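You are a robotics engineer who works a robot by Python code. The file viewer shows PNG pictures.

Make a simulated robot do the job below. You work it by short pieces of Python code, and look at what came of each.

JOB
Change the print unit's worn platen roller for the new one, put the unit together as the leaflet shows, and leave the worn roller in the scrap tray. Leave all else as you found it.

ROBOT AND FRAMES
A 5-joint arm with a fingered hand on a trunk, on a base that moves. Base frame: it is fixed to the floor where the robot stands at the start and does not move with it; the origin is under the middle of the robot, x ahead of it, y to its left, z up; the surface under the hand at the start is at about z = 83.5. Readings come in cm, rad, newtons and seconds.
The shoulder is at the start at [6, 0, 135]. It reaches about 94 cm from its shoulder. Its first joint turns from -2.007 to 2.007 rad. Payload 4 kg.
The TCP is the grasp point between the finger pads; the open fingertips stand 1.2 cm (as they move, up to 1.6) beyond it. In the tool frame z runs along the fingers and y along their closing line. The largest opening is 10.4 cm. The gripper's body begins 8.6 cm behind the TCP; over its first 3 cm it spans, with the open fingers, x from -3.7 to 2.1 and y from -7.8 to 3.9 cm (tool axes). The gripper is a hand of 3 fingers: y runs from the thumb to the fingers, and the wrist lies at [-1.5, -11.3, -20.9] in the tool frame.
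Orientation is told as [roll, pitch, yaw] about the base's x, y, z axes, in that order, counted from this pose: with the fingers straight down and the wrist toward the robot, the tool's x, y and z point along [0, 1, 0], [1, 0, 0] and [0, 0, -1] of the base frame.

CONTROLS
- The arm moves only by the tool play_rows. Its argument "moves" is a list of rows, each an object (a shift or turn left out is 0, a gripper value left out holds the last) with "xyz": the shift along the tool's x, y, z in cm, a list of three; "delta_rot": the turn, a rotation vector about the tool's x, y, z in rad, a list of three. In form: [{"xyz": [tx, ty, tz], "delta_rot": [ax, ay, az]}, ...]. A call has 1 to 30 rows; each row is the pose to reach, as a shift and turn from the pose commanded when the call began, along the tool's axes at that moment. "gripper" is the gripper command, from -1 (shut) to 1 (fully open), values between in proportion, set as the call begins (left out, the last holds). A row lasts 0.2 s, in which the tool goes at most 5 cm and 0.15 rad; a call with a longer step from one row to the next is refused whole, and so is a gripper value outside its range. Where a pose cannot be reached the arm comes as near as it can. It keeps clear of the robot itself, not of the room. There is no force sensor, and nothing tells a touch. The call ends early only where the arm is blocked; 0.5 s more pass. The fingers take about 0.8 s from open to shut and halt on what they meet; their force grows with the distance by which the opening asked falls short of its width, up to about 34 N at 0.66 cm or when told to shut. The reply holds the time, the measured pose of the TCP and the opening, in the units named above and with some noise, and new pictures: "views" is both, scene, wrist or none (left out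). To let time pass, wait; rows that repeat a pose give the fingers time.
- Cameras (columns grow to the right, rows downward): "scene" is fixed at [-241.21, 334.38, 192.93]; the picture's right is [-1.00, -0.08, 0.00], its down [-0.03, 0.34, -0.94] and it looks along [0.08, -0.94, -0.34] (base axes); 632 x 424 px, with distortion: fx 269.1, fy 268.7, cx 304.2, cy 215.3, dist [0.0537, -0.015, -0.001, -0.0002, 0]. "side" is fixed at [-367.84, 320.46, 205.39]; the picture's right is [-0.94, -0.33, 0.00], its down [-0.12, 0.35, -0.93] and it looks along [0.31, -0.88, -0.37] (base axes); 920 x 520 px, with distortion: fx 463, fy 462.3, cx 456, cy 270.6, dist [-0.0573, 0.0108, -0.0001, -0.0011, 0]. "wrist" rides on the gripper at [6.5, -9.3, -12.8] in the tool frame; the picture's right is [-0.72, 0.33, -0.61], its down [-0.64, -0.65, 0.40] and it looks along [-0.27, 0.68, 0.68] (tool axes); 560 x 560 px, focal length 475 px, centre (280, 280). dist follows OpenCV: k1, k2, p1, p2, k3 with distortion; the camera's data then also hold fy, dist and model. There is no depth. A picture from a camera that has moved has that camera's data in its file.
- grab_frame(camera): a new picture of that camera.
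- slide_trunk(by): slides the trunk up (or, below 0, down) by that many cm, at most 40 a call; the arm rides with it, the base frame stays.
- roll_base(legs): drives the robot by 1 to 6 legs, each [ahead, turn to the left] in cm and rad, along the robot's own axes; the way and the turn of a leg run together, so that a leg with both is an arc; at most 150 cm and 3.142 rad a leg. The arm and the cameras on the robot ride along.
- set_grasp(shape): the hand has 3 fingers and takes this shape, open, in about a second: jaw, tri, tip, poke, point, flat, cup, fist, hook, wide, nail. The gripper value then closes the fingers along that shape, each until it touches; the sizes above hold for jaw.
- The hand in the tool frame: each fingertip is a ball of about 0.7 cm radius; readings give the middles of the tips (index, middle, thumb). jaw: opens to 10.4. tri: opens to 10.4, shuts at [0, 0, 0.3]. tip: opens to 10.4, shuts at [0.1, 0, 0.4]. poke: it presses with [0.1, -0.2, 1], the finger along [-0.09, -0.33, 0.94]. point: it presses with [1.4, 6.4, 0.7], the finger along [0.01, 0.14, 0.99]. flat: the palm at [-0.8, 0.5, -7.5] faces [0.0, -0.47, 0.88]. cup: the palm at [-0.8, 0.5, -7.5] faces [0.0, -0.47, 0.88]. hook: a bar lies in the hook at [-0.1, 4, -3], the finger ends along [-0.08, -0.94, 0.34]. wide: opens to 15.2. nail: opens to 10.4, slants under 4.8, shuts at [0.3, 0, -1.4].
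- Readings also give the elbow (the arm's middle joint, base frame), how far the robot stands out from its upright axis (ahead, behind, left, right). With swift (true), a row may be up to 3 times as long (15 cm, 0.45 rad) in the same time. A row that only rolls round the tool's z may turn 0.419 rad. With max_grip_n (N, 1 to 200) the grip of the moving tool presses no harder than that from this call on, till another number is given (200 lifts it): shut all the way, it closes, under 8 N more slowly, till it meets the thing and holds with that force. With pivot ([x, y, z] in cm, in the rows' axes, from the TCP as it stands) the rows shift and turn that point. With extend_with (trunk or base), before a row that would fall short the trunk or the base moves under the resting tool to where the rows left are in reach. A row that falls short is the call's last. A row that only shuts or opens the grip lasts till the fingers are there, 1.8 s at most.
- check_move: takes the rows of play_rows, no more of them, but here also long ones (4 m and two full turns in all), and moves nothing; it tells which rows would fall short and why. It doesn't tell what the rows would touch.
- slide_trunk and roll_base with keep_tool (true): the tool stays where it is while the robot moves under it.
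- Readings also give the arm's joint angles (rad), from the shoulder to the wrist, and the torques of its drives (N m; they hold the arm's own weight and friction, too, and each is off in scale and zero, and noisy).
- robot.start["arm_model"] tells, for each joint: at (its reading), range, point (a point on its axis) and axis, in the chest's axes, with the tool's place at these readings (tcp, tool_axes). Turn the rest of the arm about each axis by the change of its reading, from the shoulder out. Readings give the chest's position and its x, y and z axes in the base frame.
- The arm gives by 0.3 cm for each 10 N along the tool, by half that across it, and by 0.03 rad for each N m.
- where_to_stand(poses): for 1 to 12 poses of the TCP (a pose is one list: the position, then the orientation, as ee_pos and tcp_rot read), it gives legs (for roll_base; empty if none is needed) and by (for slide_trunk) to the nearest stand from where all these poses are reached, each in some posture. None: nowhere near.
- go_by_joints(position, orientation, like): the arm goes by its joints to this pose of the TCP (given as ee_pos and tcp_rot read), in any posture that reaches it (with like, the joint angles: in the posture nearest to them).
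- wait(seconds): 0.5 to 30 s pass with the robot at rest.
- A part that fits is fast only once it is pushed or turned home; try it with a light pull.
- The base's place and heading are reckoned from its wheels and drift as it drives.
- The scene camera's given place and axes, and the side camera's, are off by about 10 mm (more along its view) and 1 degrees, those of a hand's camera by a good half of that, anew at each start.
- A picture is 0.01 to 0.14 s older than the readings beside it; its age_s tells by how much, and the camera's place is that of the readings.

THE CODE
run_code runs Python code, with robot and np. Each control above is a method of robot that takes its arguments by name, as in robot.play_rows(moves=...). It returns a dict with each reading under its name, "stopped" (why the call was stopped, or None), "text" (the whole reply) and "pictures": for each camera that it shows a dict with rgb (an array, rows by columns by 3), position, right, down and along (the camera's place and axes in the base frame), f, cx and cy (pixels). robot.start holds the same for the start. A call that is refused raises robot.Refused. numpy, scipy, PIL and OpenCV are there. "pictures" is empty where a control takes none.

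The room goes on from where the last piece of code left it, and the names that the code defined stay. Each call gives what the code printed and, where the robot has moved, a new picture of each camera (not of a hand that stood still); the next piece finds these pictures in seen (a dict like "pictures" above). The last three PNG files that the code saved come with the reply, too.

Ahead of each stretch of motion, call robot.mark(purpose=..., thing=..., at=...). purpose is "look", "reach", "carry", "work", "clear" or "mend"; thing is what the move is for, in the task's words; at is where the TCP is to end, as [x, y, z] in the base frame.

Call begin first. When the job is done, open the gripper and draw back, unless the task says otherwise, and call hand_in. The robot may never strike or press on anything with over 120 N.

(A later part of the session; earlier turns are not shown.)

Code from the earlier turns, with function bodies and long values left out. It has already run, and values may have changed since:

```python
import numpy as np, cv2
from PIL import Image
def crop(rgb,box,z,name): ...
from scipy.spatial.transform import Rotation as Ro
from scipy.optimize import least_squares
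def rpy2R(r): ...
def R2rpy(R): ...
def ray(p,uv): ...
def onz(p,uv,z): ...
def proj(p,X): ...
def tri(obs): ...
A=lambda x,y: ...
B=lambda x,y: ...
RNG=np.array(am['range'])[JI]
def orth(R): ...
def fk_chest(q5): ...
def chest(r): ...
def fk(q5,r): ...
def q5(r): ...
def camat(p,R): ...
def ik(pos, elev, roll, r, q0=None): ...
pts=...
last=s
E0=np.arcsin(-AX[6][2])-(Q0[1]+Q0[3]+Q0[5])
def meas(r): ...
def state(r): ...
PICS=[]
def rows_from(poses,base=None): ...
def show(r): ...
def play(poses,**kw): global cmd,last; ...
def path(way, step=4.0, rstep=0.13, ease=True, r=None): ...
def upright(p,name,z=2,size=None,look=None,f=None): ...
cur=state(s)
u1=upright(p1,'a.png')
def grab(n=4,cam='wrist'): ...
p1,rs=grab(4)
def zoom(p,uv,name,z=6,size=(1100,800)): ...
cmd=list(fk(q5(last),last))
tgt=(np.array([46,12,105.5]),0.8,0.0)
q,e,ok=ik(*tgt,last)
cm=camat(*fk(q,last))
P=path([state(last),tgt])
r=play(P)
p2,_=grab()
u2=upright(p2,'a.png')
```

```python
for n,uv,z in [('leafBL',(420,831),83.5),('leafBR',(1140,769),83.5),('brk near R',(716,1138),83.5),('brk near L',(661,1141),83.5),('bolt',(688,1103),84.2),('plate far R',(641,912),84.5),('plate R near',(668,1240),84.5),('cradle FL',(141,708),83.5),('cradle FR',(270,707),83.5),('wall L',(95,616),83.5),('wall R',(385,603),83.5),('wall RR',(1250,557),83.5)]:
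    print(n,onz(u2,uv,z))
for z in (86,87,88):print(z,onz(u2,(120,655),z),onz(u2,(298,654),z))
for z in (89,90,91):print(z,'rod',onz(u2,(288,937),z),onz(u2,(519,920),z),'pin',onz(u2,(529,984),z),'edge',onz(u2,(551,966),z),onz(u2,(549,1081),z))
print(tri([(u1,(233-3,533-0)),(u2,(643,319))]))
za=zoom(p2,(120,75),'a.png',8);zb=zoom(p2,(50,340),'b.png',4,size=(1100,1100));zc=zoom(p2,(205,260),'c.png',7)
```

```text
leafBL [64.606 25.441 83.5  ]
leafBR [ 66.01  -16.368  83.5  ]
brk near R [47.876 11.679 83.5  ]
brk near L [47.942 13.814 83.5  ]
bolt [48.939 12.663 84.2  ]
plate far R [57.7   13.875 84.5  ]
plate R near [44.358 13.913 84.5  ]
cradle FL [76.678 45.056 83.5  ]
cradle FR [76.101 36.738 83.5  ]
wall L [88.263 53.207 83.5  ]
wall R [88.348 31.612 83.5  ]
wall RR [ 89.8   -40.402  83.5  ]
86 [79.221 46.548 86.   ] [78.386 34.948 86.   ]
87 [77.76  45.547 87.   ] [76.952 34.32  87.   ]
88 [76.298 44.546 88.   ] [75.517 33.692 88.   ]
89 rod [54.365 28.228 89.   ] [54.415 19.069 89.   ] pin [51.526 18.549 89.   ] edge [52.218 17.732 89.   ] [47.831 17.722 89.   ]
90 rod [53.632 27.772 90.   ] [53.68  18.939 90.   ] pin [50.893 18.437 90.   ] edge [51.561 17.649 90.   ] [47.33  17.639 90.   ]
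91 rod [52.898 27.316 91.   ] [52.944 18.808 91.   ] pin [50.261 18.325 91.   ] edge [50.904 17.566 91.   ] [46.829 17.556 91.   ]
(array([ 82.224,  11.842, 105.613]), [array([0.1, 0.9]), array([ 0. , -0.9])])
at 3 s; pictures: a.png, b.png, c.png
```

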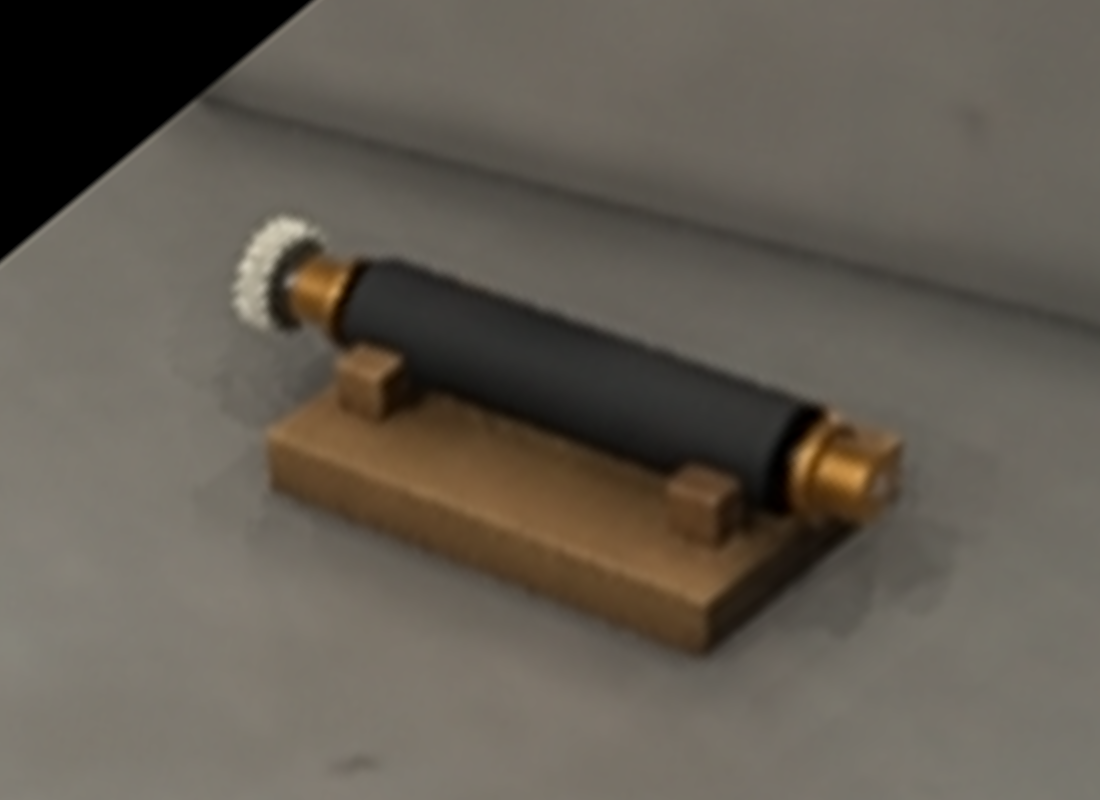

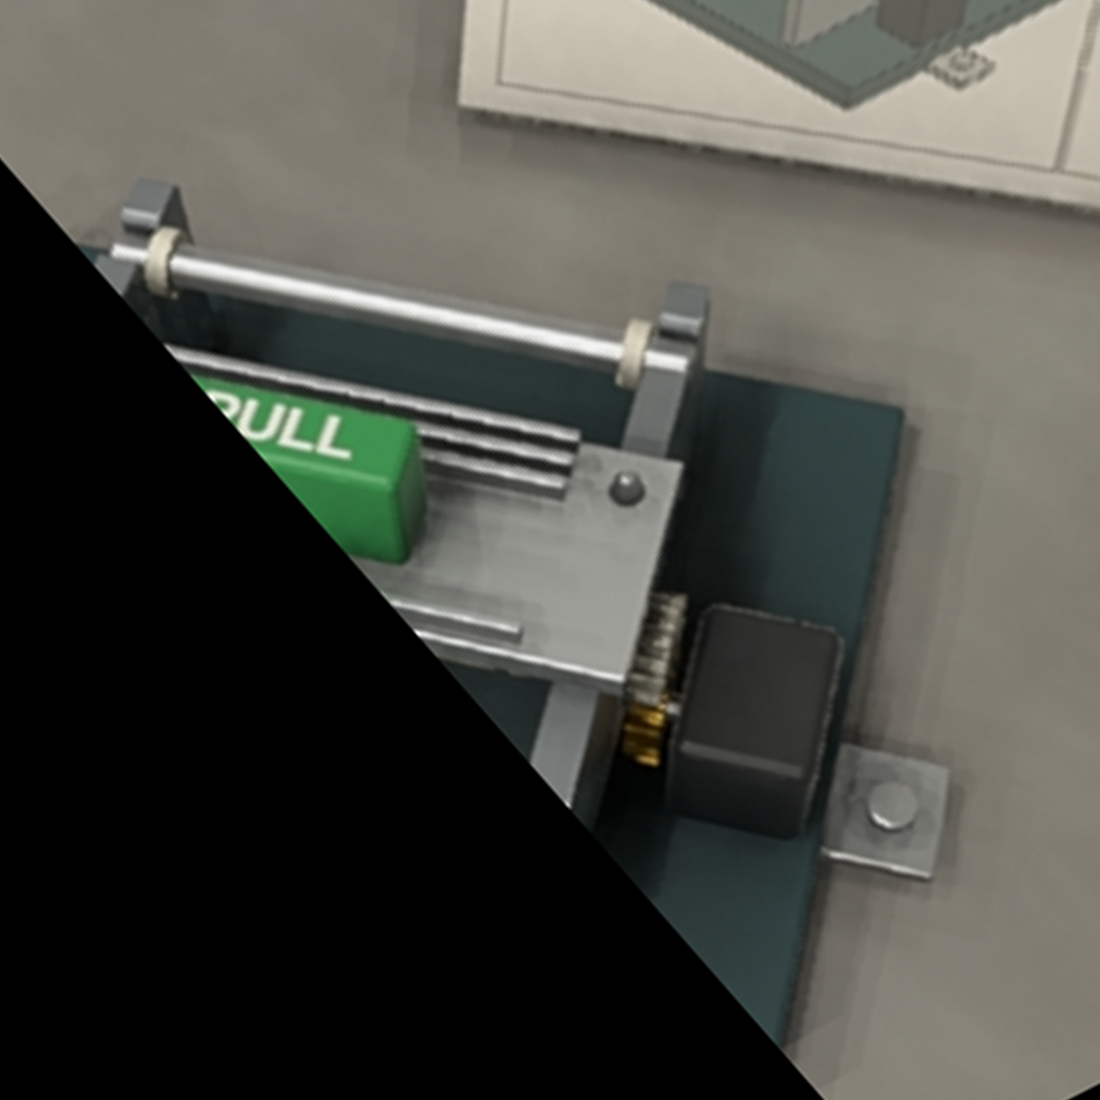

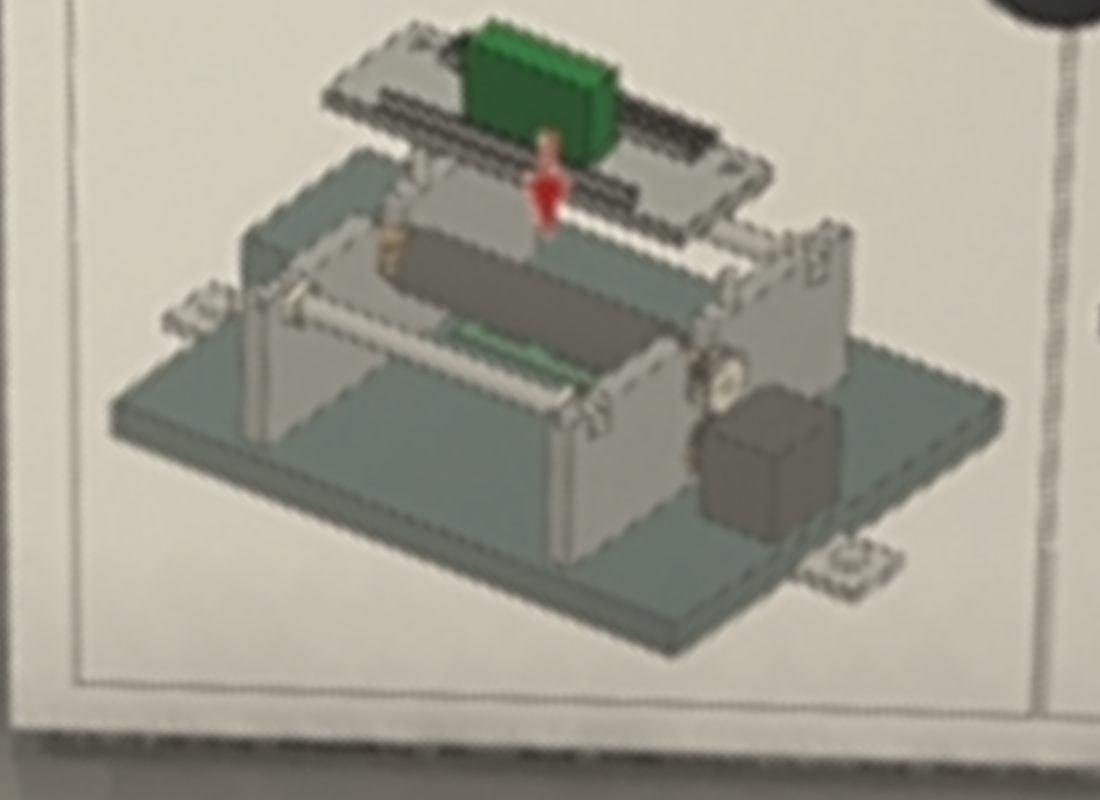

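```python
sd2,_=grab(6,'side');sc2,_=grab(6,'scene')
crop(sd2['rgb'],(60,100,280,330),5,'a.png');crop(sc2['rgb'],(30,105,200,275),6,'b.png')
print(last['stands out'])
```

```text
[53.3, 28.6, 32.6, 32.6]
at 3 s; pictures: a.png, b.png
```

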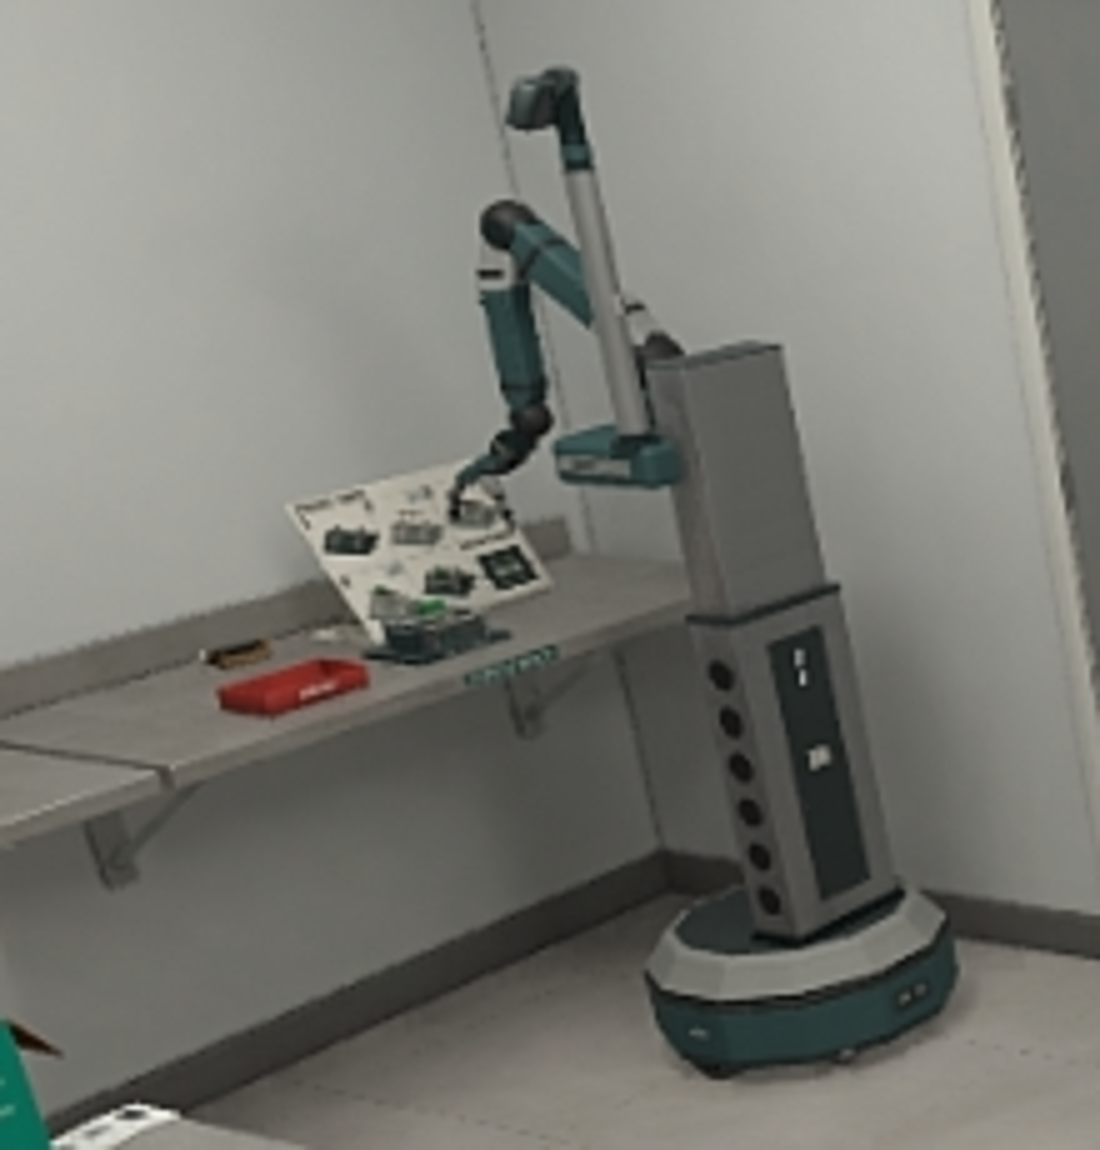

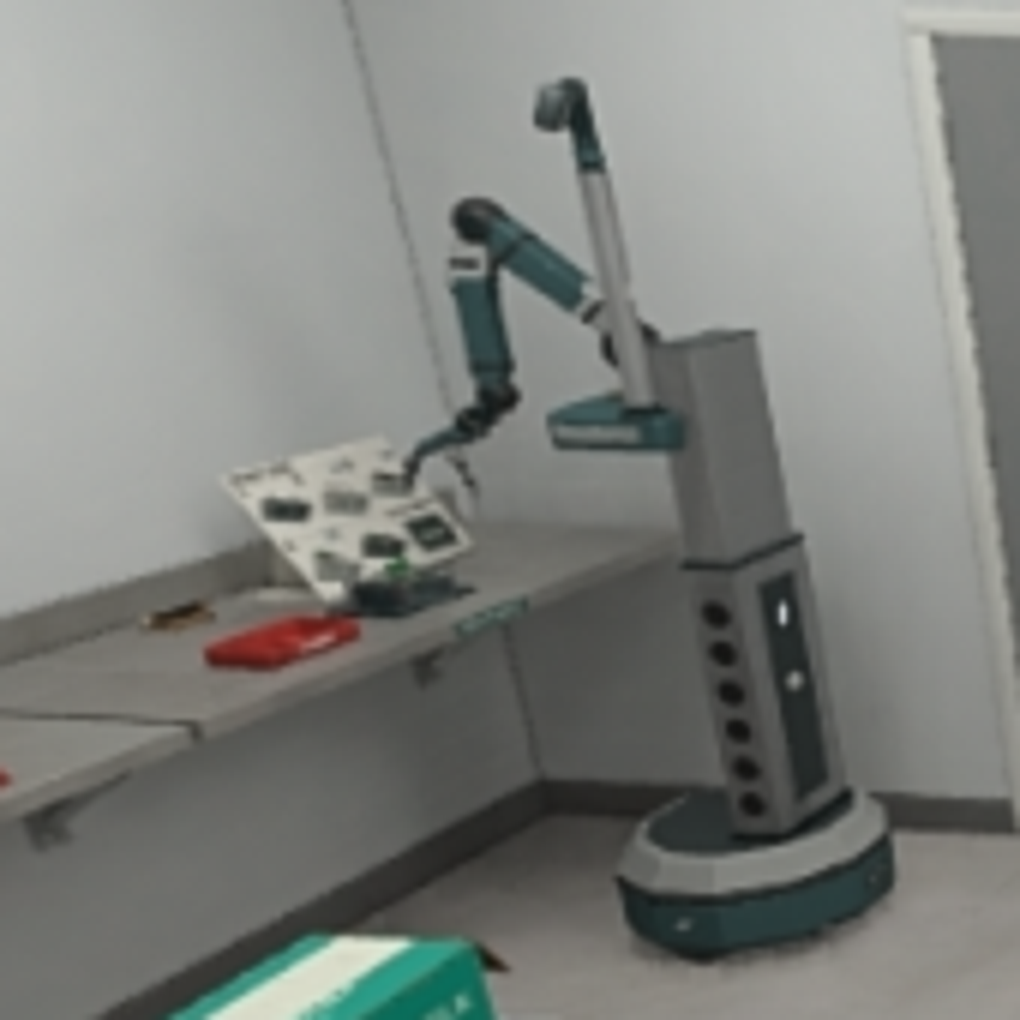

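```python
def fake(x,y,h,z=135.):
    return {'chest position':[x,y,z],'chest axes':Ro.from_euler('z',h).as_matrix().T.tolist(),'joint angles':last['joint angles']}
def okq(q): return bool(np.all(q>=RNG[:,0])&np.all(q<=RNG[:,1]))
def solve_grasp(pos,e,tau,r,q0):
    def f(q):
        p,R=fk(q,r);return np.r_[p-pos,30*R[:,1]@e,30*(R[2,1]-np.sin(tau))]
    o=least_squares(f,q0);return o.x,np.linalg.norm(o.fun)
def solve_part(c_t,e_t,c_w,e_w,r,q0):
    def f(q):
        p,R=fk(q,r);return np.r_[p+R@c_t-c_w,30*(R@e_t-e_w)]
    o=least_squares(f,q0);return o.x,np.linalg.norm(o.fun)
h=1.22
def stand(d):return fake(d*np.cos(h),d*np.sin(h),h)
for dC,dB in ((12,32),(10,31)):
    C=stand(dC);Bs=stand(dB)
    ey=np.array([0,1.,0]);en=np.array([0.07,1,0]);en/=np.linalg.norm(en)
    for z in (92,102):
        q,e=solve_grasp(np.array([49,23.3,z]),ey,0,C,[1.1,1,2,-.5,0]);print('head',q,e,okq(q),R2rpy(fk(q,C)[1]))
    q,e=solve_grasp(np.array([79,41,86.]),en,0,Bs,[1.1,1.3,1,-.5,0]);p,R=fk(q,Bs);print('new',q,e,okq(q),R2rpy(R));e_t=R.T@en;print(e_t)
    for z in (88.5,100):
        q,e=solve_part(np.zeros(3),e_t,np.array([49,23.3,z]),-ey,C,[1.1,1.3,1,1.3,-2.95]);print('fit',q,e,okq(q),R2rpy(fk(q,C)[1]),E0+q[1:4].sum())
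```

```text
head [ 1.117  1.058  2.182 -0.748  0.129] 2.8704237875244196e-13 True [ 0.078 -0.    -0.   ]
head [ 1.117  0.728  2.342 -0.578  0.129] 1.041036676084573e-12 True [0.078 0.    0.   ]
new [ 1.17   1.432  1.208 -0.15   0.15 ] 3.766502517963092e-14 True [ 0.091 -0.    -0.07 ]
[0.996 0.    0.091]
fit [ 1.018  1.209  1.579  0.723 -2.898] 3.473709970697087e-14 True [0.091 0.285 3.142] 1.9402244162879043
fit [ 1.018  0.914  1.747  0.85  -2.898] 9.69082912210462e-14 True [0.091 0.285 3.142] 1.9402244162879012
head [ 1.08   1.062  2.156 -0.73   0.176] 7.37254091732851e-14 True [0.107 0.    0.   ]
head [ 1.08   0.737  2.315 -0.563  0.176] 3.145715393173896e-13 True [0.107 0.    0.   ]
new [ 1.157  1.441  1.187 -0.138  0.167] 3.296269063196636e-14 True [ 0.101  0.    -0.07 ]
[0.995 0.    0.101]
fit [ 0.977  1.211  1.564  0.706 -2.851] 6.018480739959078e-14 True [0.101 0.318 3.142] 1.9105116423091468
fit [ 0.977  0.918  1.732  0.832 -2.851] 7.769047757086338e-14 True [ 0.101  0.318 -3.142] 1.9105116423091522
at 3 s; pictures: none, as the robot has not moved
```

```python
robot.mark(purpose='reach',thing='print head of the print unit',at=[46,12,105.5])
r=robot.roll_base(legs=[[0,1.22],[13.5,0]],keep_tool=True);last=r;print(r['text'])
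```

```text
time: 4.4
ee_pos: [45.67, 12.39, 105.77]
tcp_rot: [-0.006, -0.13, 0.257]
grip_width: 10.34
shape: jaw
fingertips: [[0.56, 5.82, 0.29], [-1.08, 5.9, 0.42], [-0.02, -5.92, 0.25]]
joint angles: [-0.178, 0.625, 0.0, 2.494, 0.0, -0.754, -0.007]
joint torques: [0.17, -18.69, -0.05, -1.67, 0.09, -0.94, -0.04]
elbow: [28.18, 6.13, 160.26]
trunk travel left (down, up): [-86.3, 12.7]
robot x, y, heading: [-0.13, -0.04, 0.079]
stands out: [54.0, 28.6, 32.6, 32.6]
chest position: [0.07, 0.01, 135.0]
chest axes: [[0.9972, 0.0748, 0.0], [-0.0748, 0.9972, 0.0], [0.0, 0.0, 1.0]]
cut short: leg 1
at 4 s; pictures: scene, wrist, side
```

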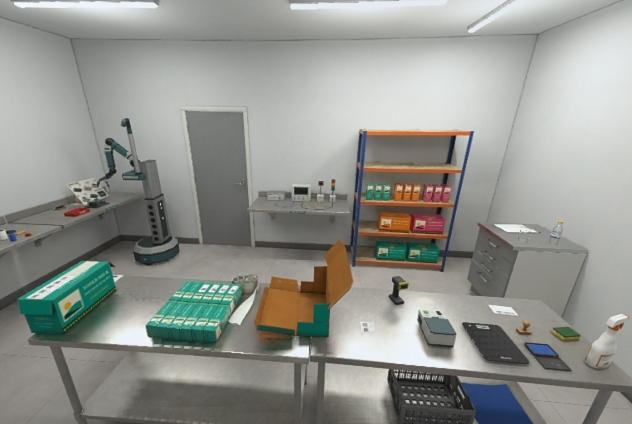

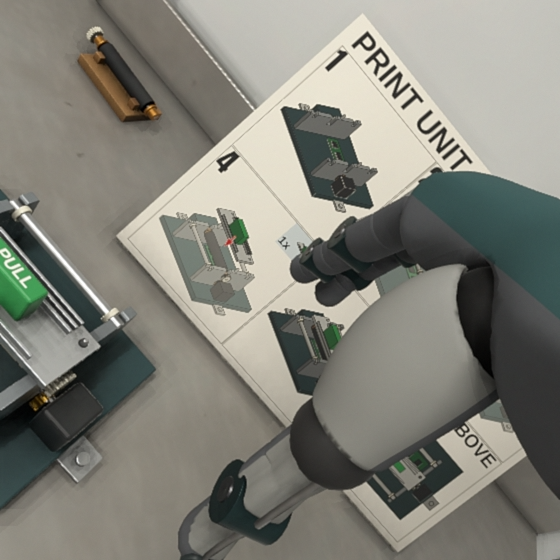

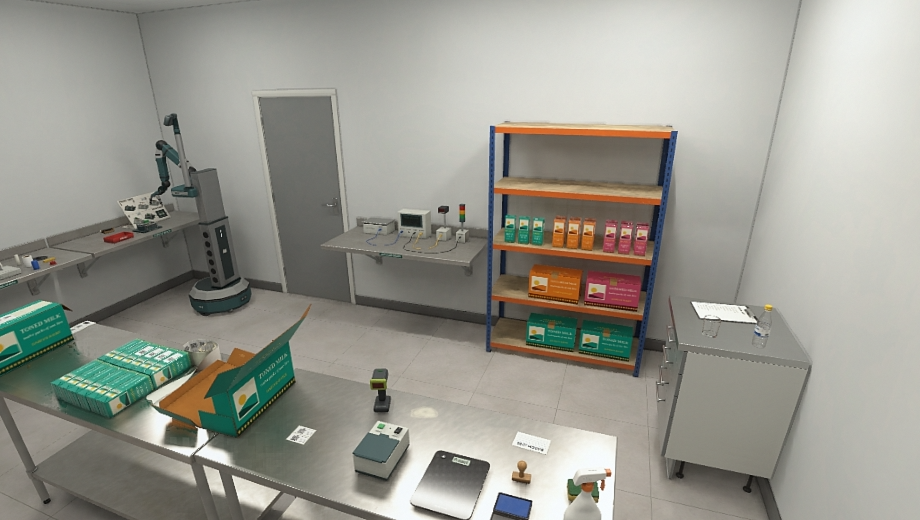

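```python
robot.mark(purpose='reach',thing='print head of the print unit',at=[12.5,59.3,105.7])
r=robot.roll_base(legs=[[0,1.22-0.077],[13.5,0]]);last=r;show(r);print(r['text'][-200:])
```

```text
t 8.9 stopped None pos [11.22, 59.73, 105.54] rot [-0.005, -0.128, 1.425] w 10.34 q [-0.178  0.625  2.494 -0.754 -0.009] tq [ -0.46 -18.78  -1.72  -0.73   0.03] chest [4.35, 13.04, 134.92] base [4.74, 12.83, 1.238]
, y, heading: [4.74, 12.83, 1.238]
stands out: [54.1, 28.6, 32.6, 32.6]
chest position: [4.35, 13.04, 134.92]
chest axes: [[0.3248, 0.9458, -0.0011], [-0.9458, 0.3248, -0.0001], [0.0003, 0.0011, 1.0]]
at 9 s; pictures: scene, wrist, side
```

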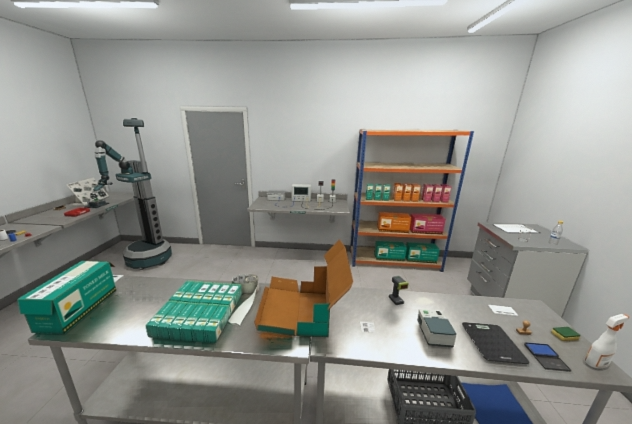

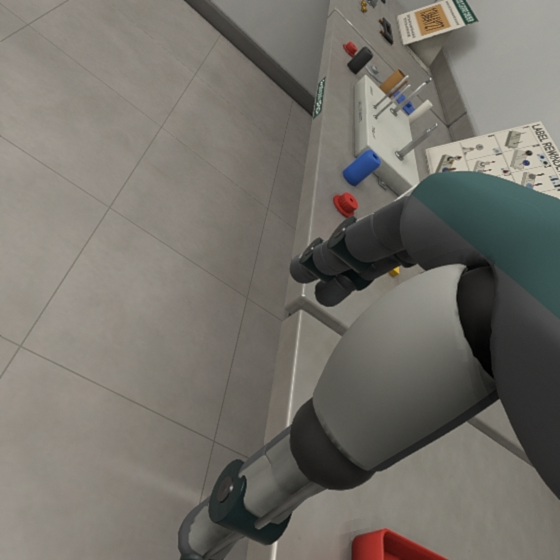

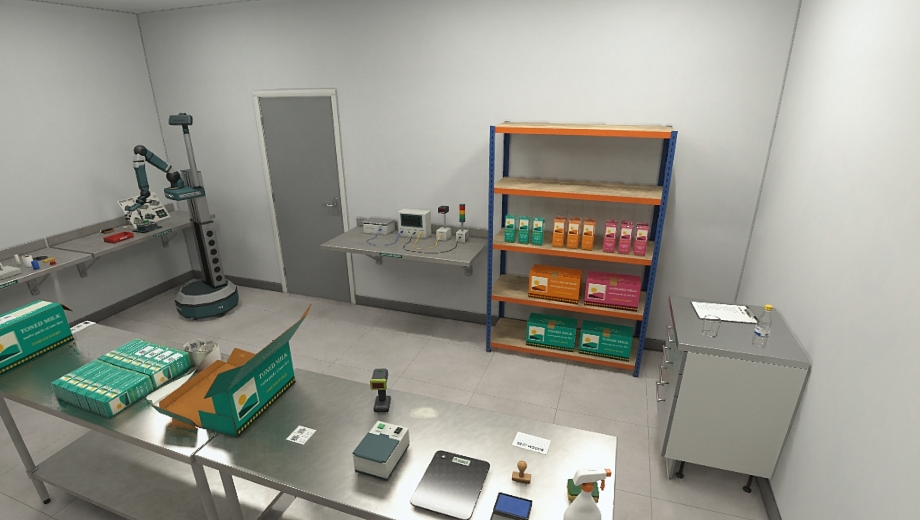

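```python
ST={k:last[k] for k in ('chest position','chest axes','joint angles')}
p,R=fk(q5(last),ST);print(p,p-np.array(last['ee_pos']),Ro.from_matrix(R@meas(last)[1].T).as_rotvec())
cmd=[p,R];qc=q5(last)
def jpath(qs,step=4.0,rstep=0.13,ease=True):
    from scipy.interpolate import PchipInterpolator
    W=np.array(qs,float);d=[]
    for a,b in zip(W,W[1:]):
        F=[fk(a+(b-a)*u,ST) for u in np.linspace(0,1,6)]
        d.append(max(sum(np.linalg.norm(x[0]-y[0]) for x,y in zip(F,F[1:]))/step,sum(Ro.from_matrix(x[1].T@y[1]).magnitude() for x,y in zip(F,F[1:]))/rstep,1e-3))
    t=np.r_[0,np.cumsum(d)];G=PchipInterpolator(t,W) if len(W)>2 else (lambda u:W[0]+(W[1]-W[0])*u/t[-1])
    n=max(1,int(np.ceil(t[-1])))
    while True:
        u=np.arange(1,n+1)/n
        if ease and n>3:u=0.6*u+0.4*(3*u**2-2*u**3)
        Q=[G(x) for x in u*t[-1]];out=[fk(q,ST) for q in Q];P=[cmd]+out
        if all(np.linalg.norm(a[0]-b[0])<min(4.9,step*1.3) and Ro.from_matrix(a[1].T@b[1]).magnitude()<0.147 for a,b in zip(P,P[1:])) or n>70:break
        n+=1
    if not all(okq(q) for q in Q):print('LIMIT')
    return out
def vis(q,pts):
    cm=camat(*fk(q,ST));return {k:tuple(np.round(proj(cm,np.array(v,float))[0]).astype(int).tolist()) for k,v in pts.items()}
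UP={'FL':(40,33,84.5),'FR':(40,14,84.5),'BL':(58,33,84.5),'BR':(58,14,84.5),'grip':(49,23.3,93),'pinL':(51,28.2,90.5),'pinR':(51,18.4,90.5)}
TPs={'c':(47,53,85),'a':(41,44,87),'b':(41,62,87),'d':(53,62,87),'e':(53,44,87),'new':(79,41,86)}
q1,e,ok=ik(np.array([42,38,104.]),0.92,0.0,ST,np.array([.7,.7,2.4,-.6,0]));print(q1,ok,vis(q1,TPs))
for pos,el in (((44,21,102),1.1),((45,19,102),1.15),((46,20,101),1.05)):
    q2,e,ok=ik(np.array(pos,float),el,0.05,ST,np.array([1.1,.7,2.4,-.6,0]));print(q2,ok,vis(q2,UP))
```

```text
[ 11.132  59.821 105.57 ] [-0.088  0.091  0.03 ] [ 0.002 -0.001  0.   ]
[ 0.781  0.634  2.443 -0.587  0.   ] True {'c': (50, 234), 'a': (34, 374), 'b': (-106, 113), 'd': (77, 107), 'e': (189, 304), 'new': (362, 255)}
[ 1.223  0.653  2.409 -0.391  0.05 ] True {'FL': (-102, 359), 'FR': (186, 530), 'BL': (106, 157), 'BR': (296, 312), 'grip': (194, 299), 'pinL': (127, 233), 'pinR': (255, 332)}
[ 1.275  0.656  2.348 -0.284  0.05 ] True {'FL': (-148, 354), 'FR': (163, 514), 'BL': (69, 134), 'BR': (277, 289), 'grip': (154, 283), 'pinL': (84, 215), 'pinR': (226, 314)}
[ 1.249  0.708  2.368 -0.454  0.05 ] True {'FL': (-180, 400), 'FR': (159, 573), 'BL': (64, 169), 'BR': (274, 327), 'grip': (157, 319), 'pinL': (84, 249), 'pinR': (229, 352)}
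at 9 s; pictures: none, as the robot has not moved
```

```python
def jplay(qs,step=4.0,rstep=0.13,ease=True,**kw):
    global qc
    P=jpath([qc]+list(qs),step,rstep,ease);print('rows',len(P))
    r=play(P,**kw);qc=np.array(qs[-1]);print('   dq',q5(r)-qc,' fk-meas',fk(q5(r),ST)[0]-np.array(r['ee_pos']));return r
q2,e,ok=ik(np.array([44,22,102.]),1.1,0.05,ST,np.array([1.1,.7,2.4,-.6,0]))
robot.mark(purpose='reach',thing='print head of the print unit',at=[44,22,102])
jplay([q1],step=4.5);p3,_=grab();u3=upright(p3,'a.png')
jplay([q2],step=4.5);p4,_=grab();u4=upright(p4,'b.png')
```

```text
rows 10
t 11.5 stopped None pos [41.95, 37.69, 104.15] rot [-0.005, -0.003, 0.46] w 10.38 q [ 0.782  0.63   2.443 -0.581 -0.003] tq [  0.23 -20.08  -1.92  -0.83  -0.07] chest [4.44, 12.86, 135.02] base [4.73, 12.82, 1.238]
   err [-0.05 -0.31  0.15] [-0.004 -0.001  0.001]
   dq [ 0.001 -0.004 -0.     0.006 -0.003]  fk-meas [ 0.092  0.285 -0.042]
rows 4
t 13.0 stopped None pos [44.02, 22.04, 102.19] rot [0.024, 0.172, 0.004] w 10.38 q [ 1.194  0.653  2.414 -0.4    0.052] tq [  0.43 -20.49  -1.53  -0.67  -0.06] chest [4.45, 12.86, 135.02] base [4.73, 12.82, 1.24]
   err [0.02 0.04 0.19] [ 0.002 -0.004  0.001]
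   dq [-0.003 -0.     0.008 -0.011  0.002]  fk-meas [-0.198  0.058 -0.193]
at 13 s; pictures: scene, wrist, side, a.png, b.png
```

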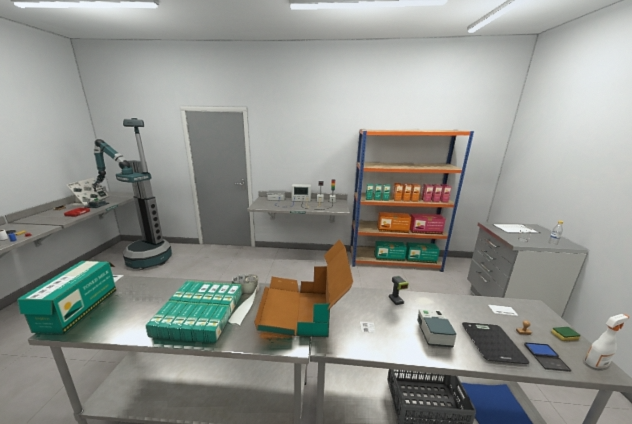

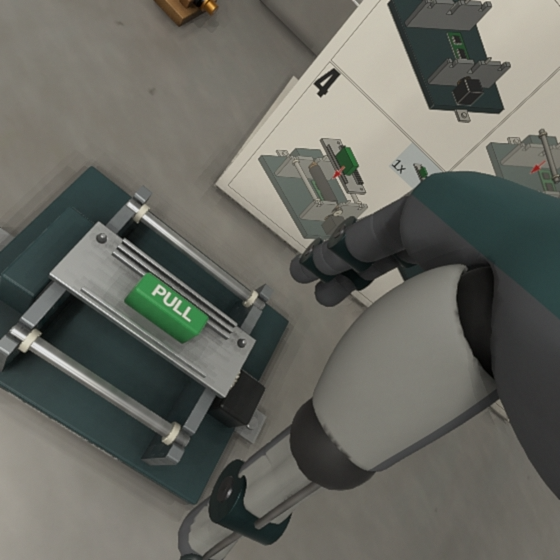

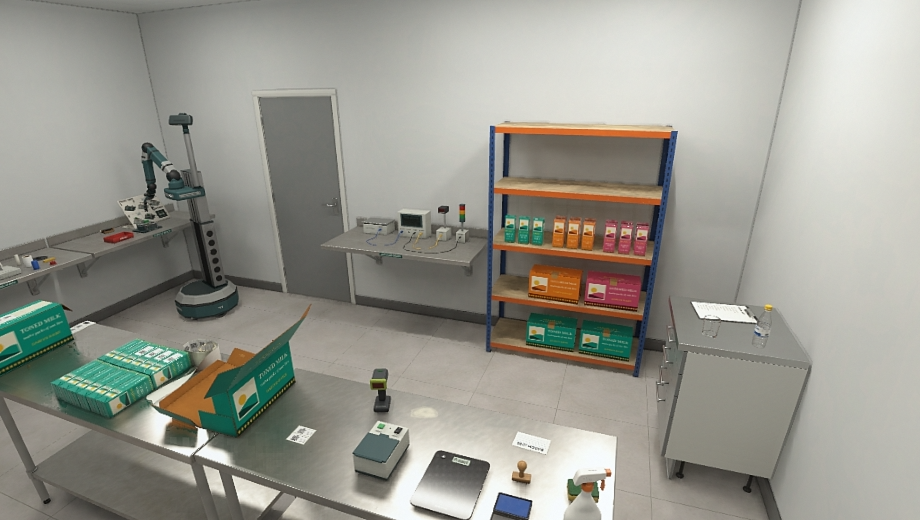

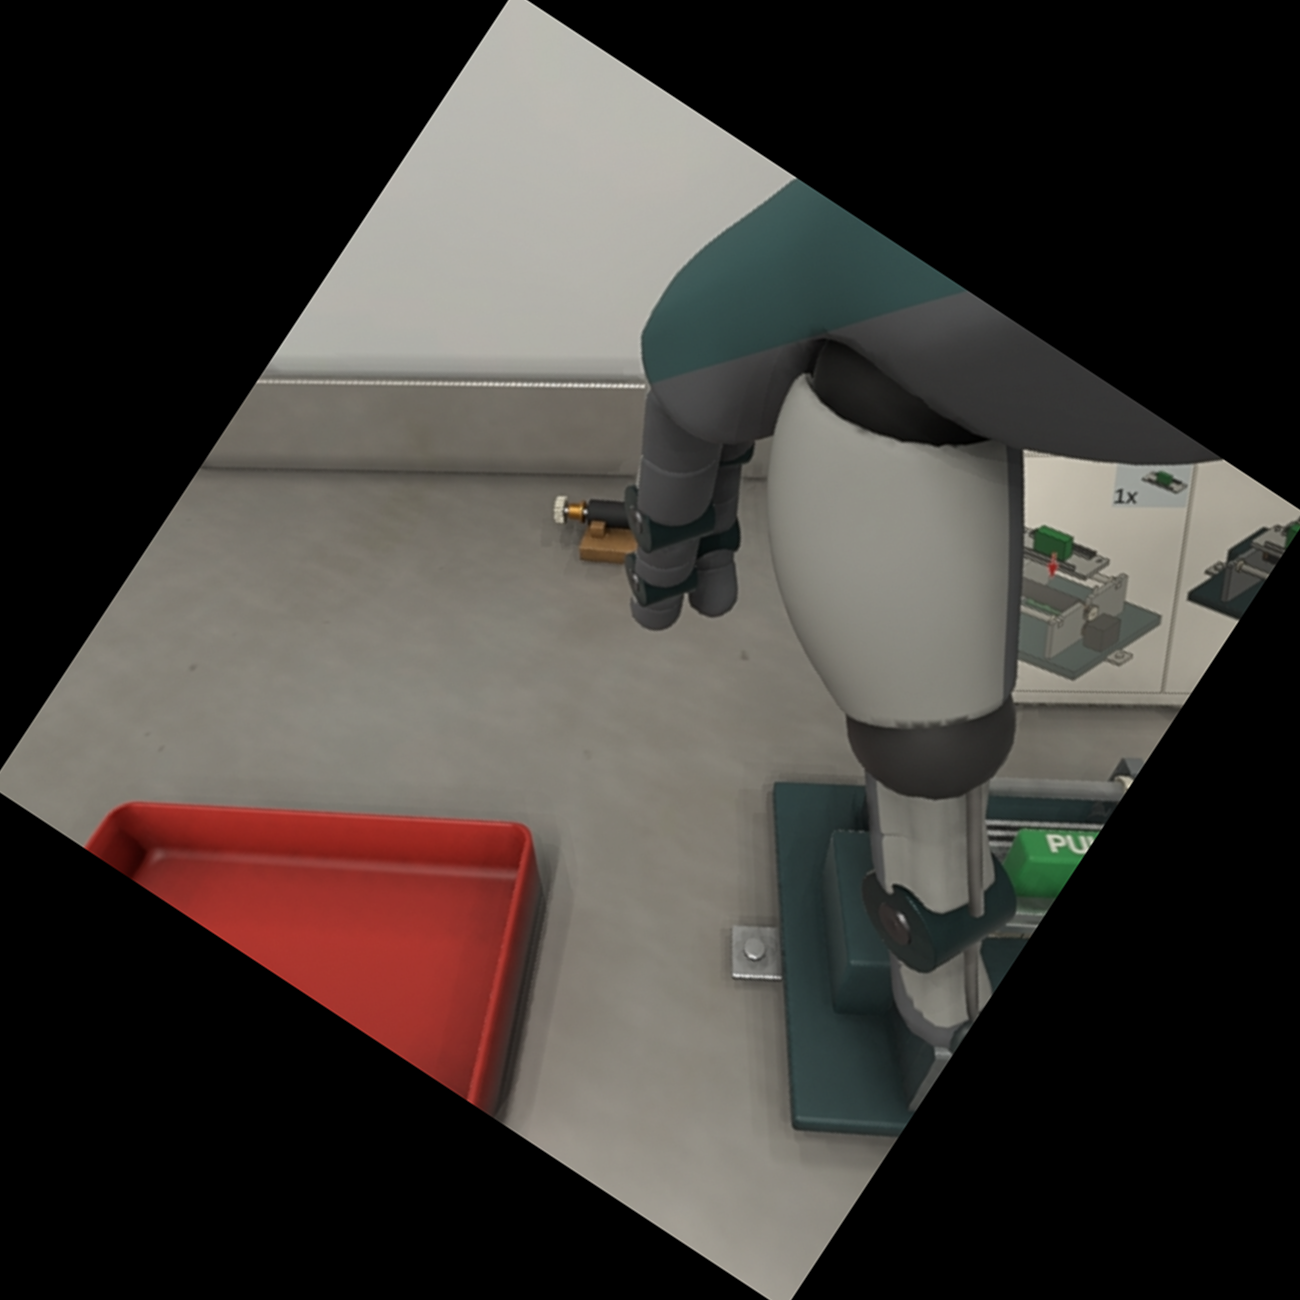

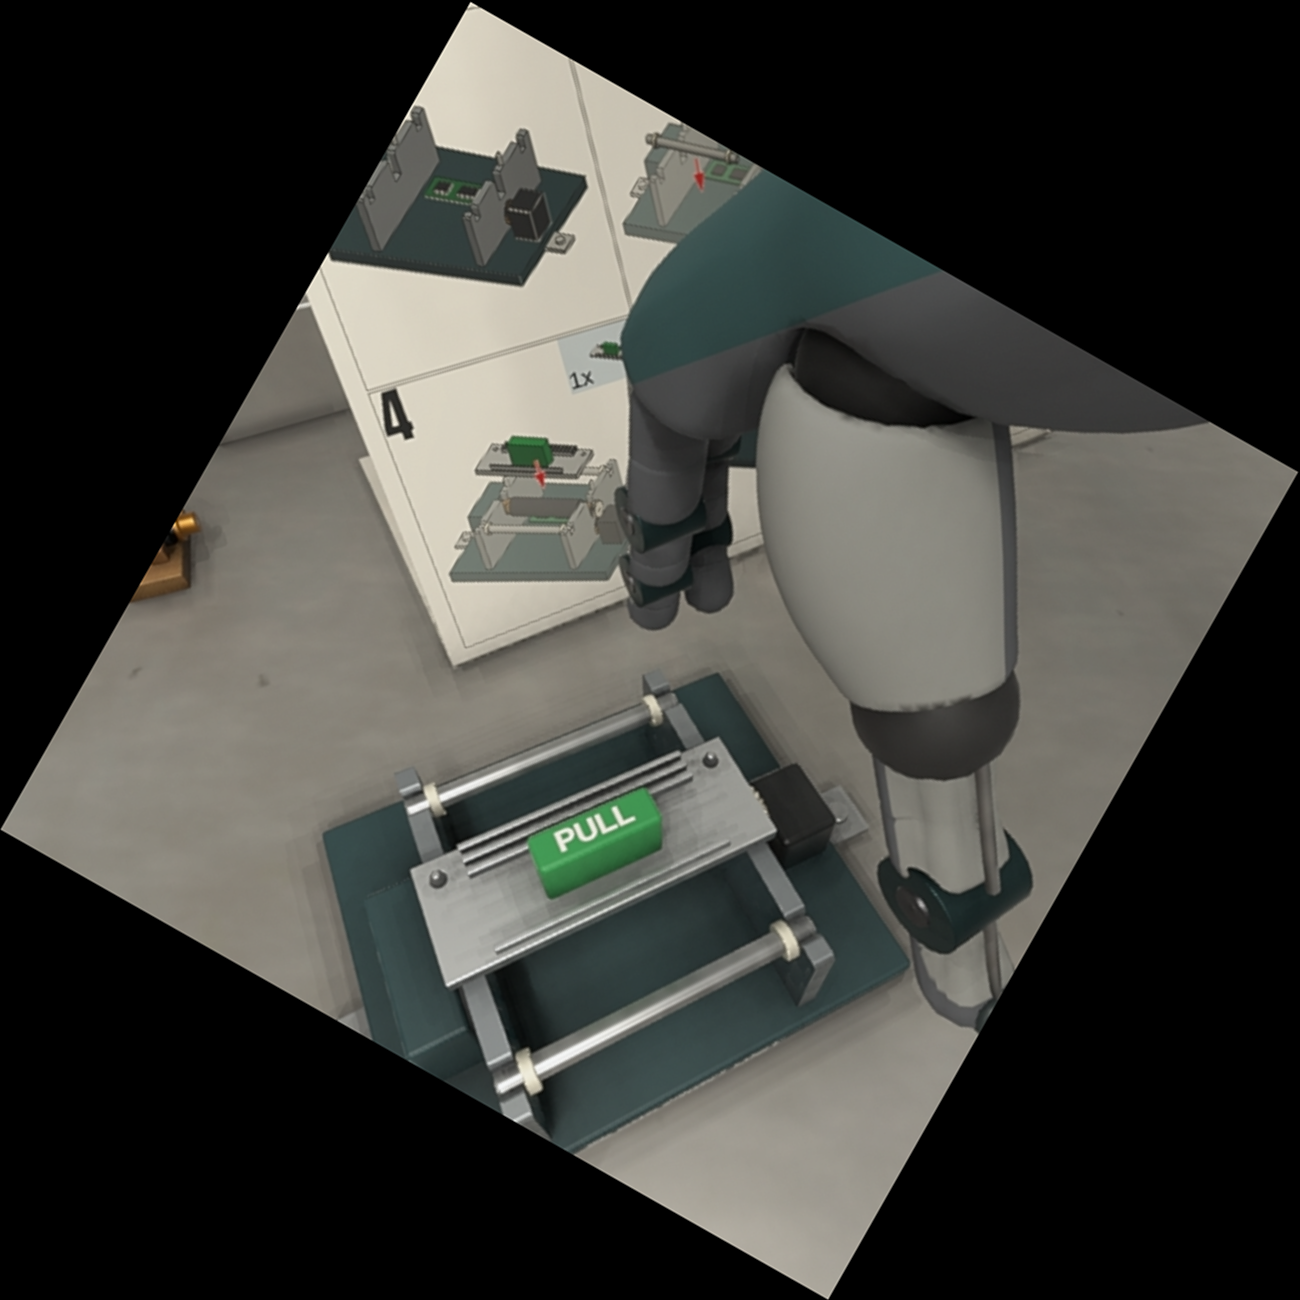

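```python
def cz(p,box,z,name,pts=None,grid=True,gamma=1.0):
    # zoomed crop with raw-pixel ticks
    x0,y0,x1,y1=box
    M=np.array([[z,0,-(x0)*z],[0,z,-(y0)*z]],float)
    im=cv2.warpAffine(p['rgb'],M,((x1-x0)*z,(y1-y0)*z),flags=cv2.INTER_CUBIC)
    if gamma!=1:im=(255*(im/255.)**gamma).astype(np.uint8)
    im=np.ascontiguousarray(im)
    if pts is not None:
        for u,v in pts:cv2.circle(im,(int(round((u-x0)*z)),int(round((v-y0)*z))),2,(255,0,255),-1)
    Image.fromarray(im).save(name)
    return lambda x,y:(x0+x/z+0.5,y0+y/z+0.5)
Z4=cz(p4,(0,160,300,510),4,'a.png');Z2=cz(p2,(0,180,170,500),4,'b.png');Z3=cz(p3,(130,330,400,560),4,'c.png')
```

```text
at 13 s; pictures: a.png, b.png, c.png
```

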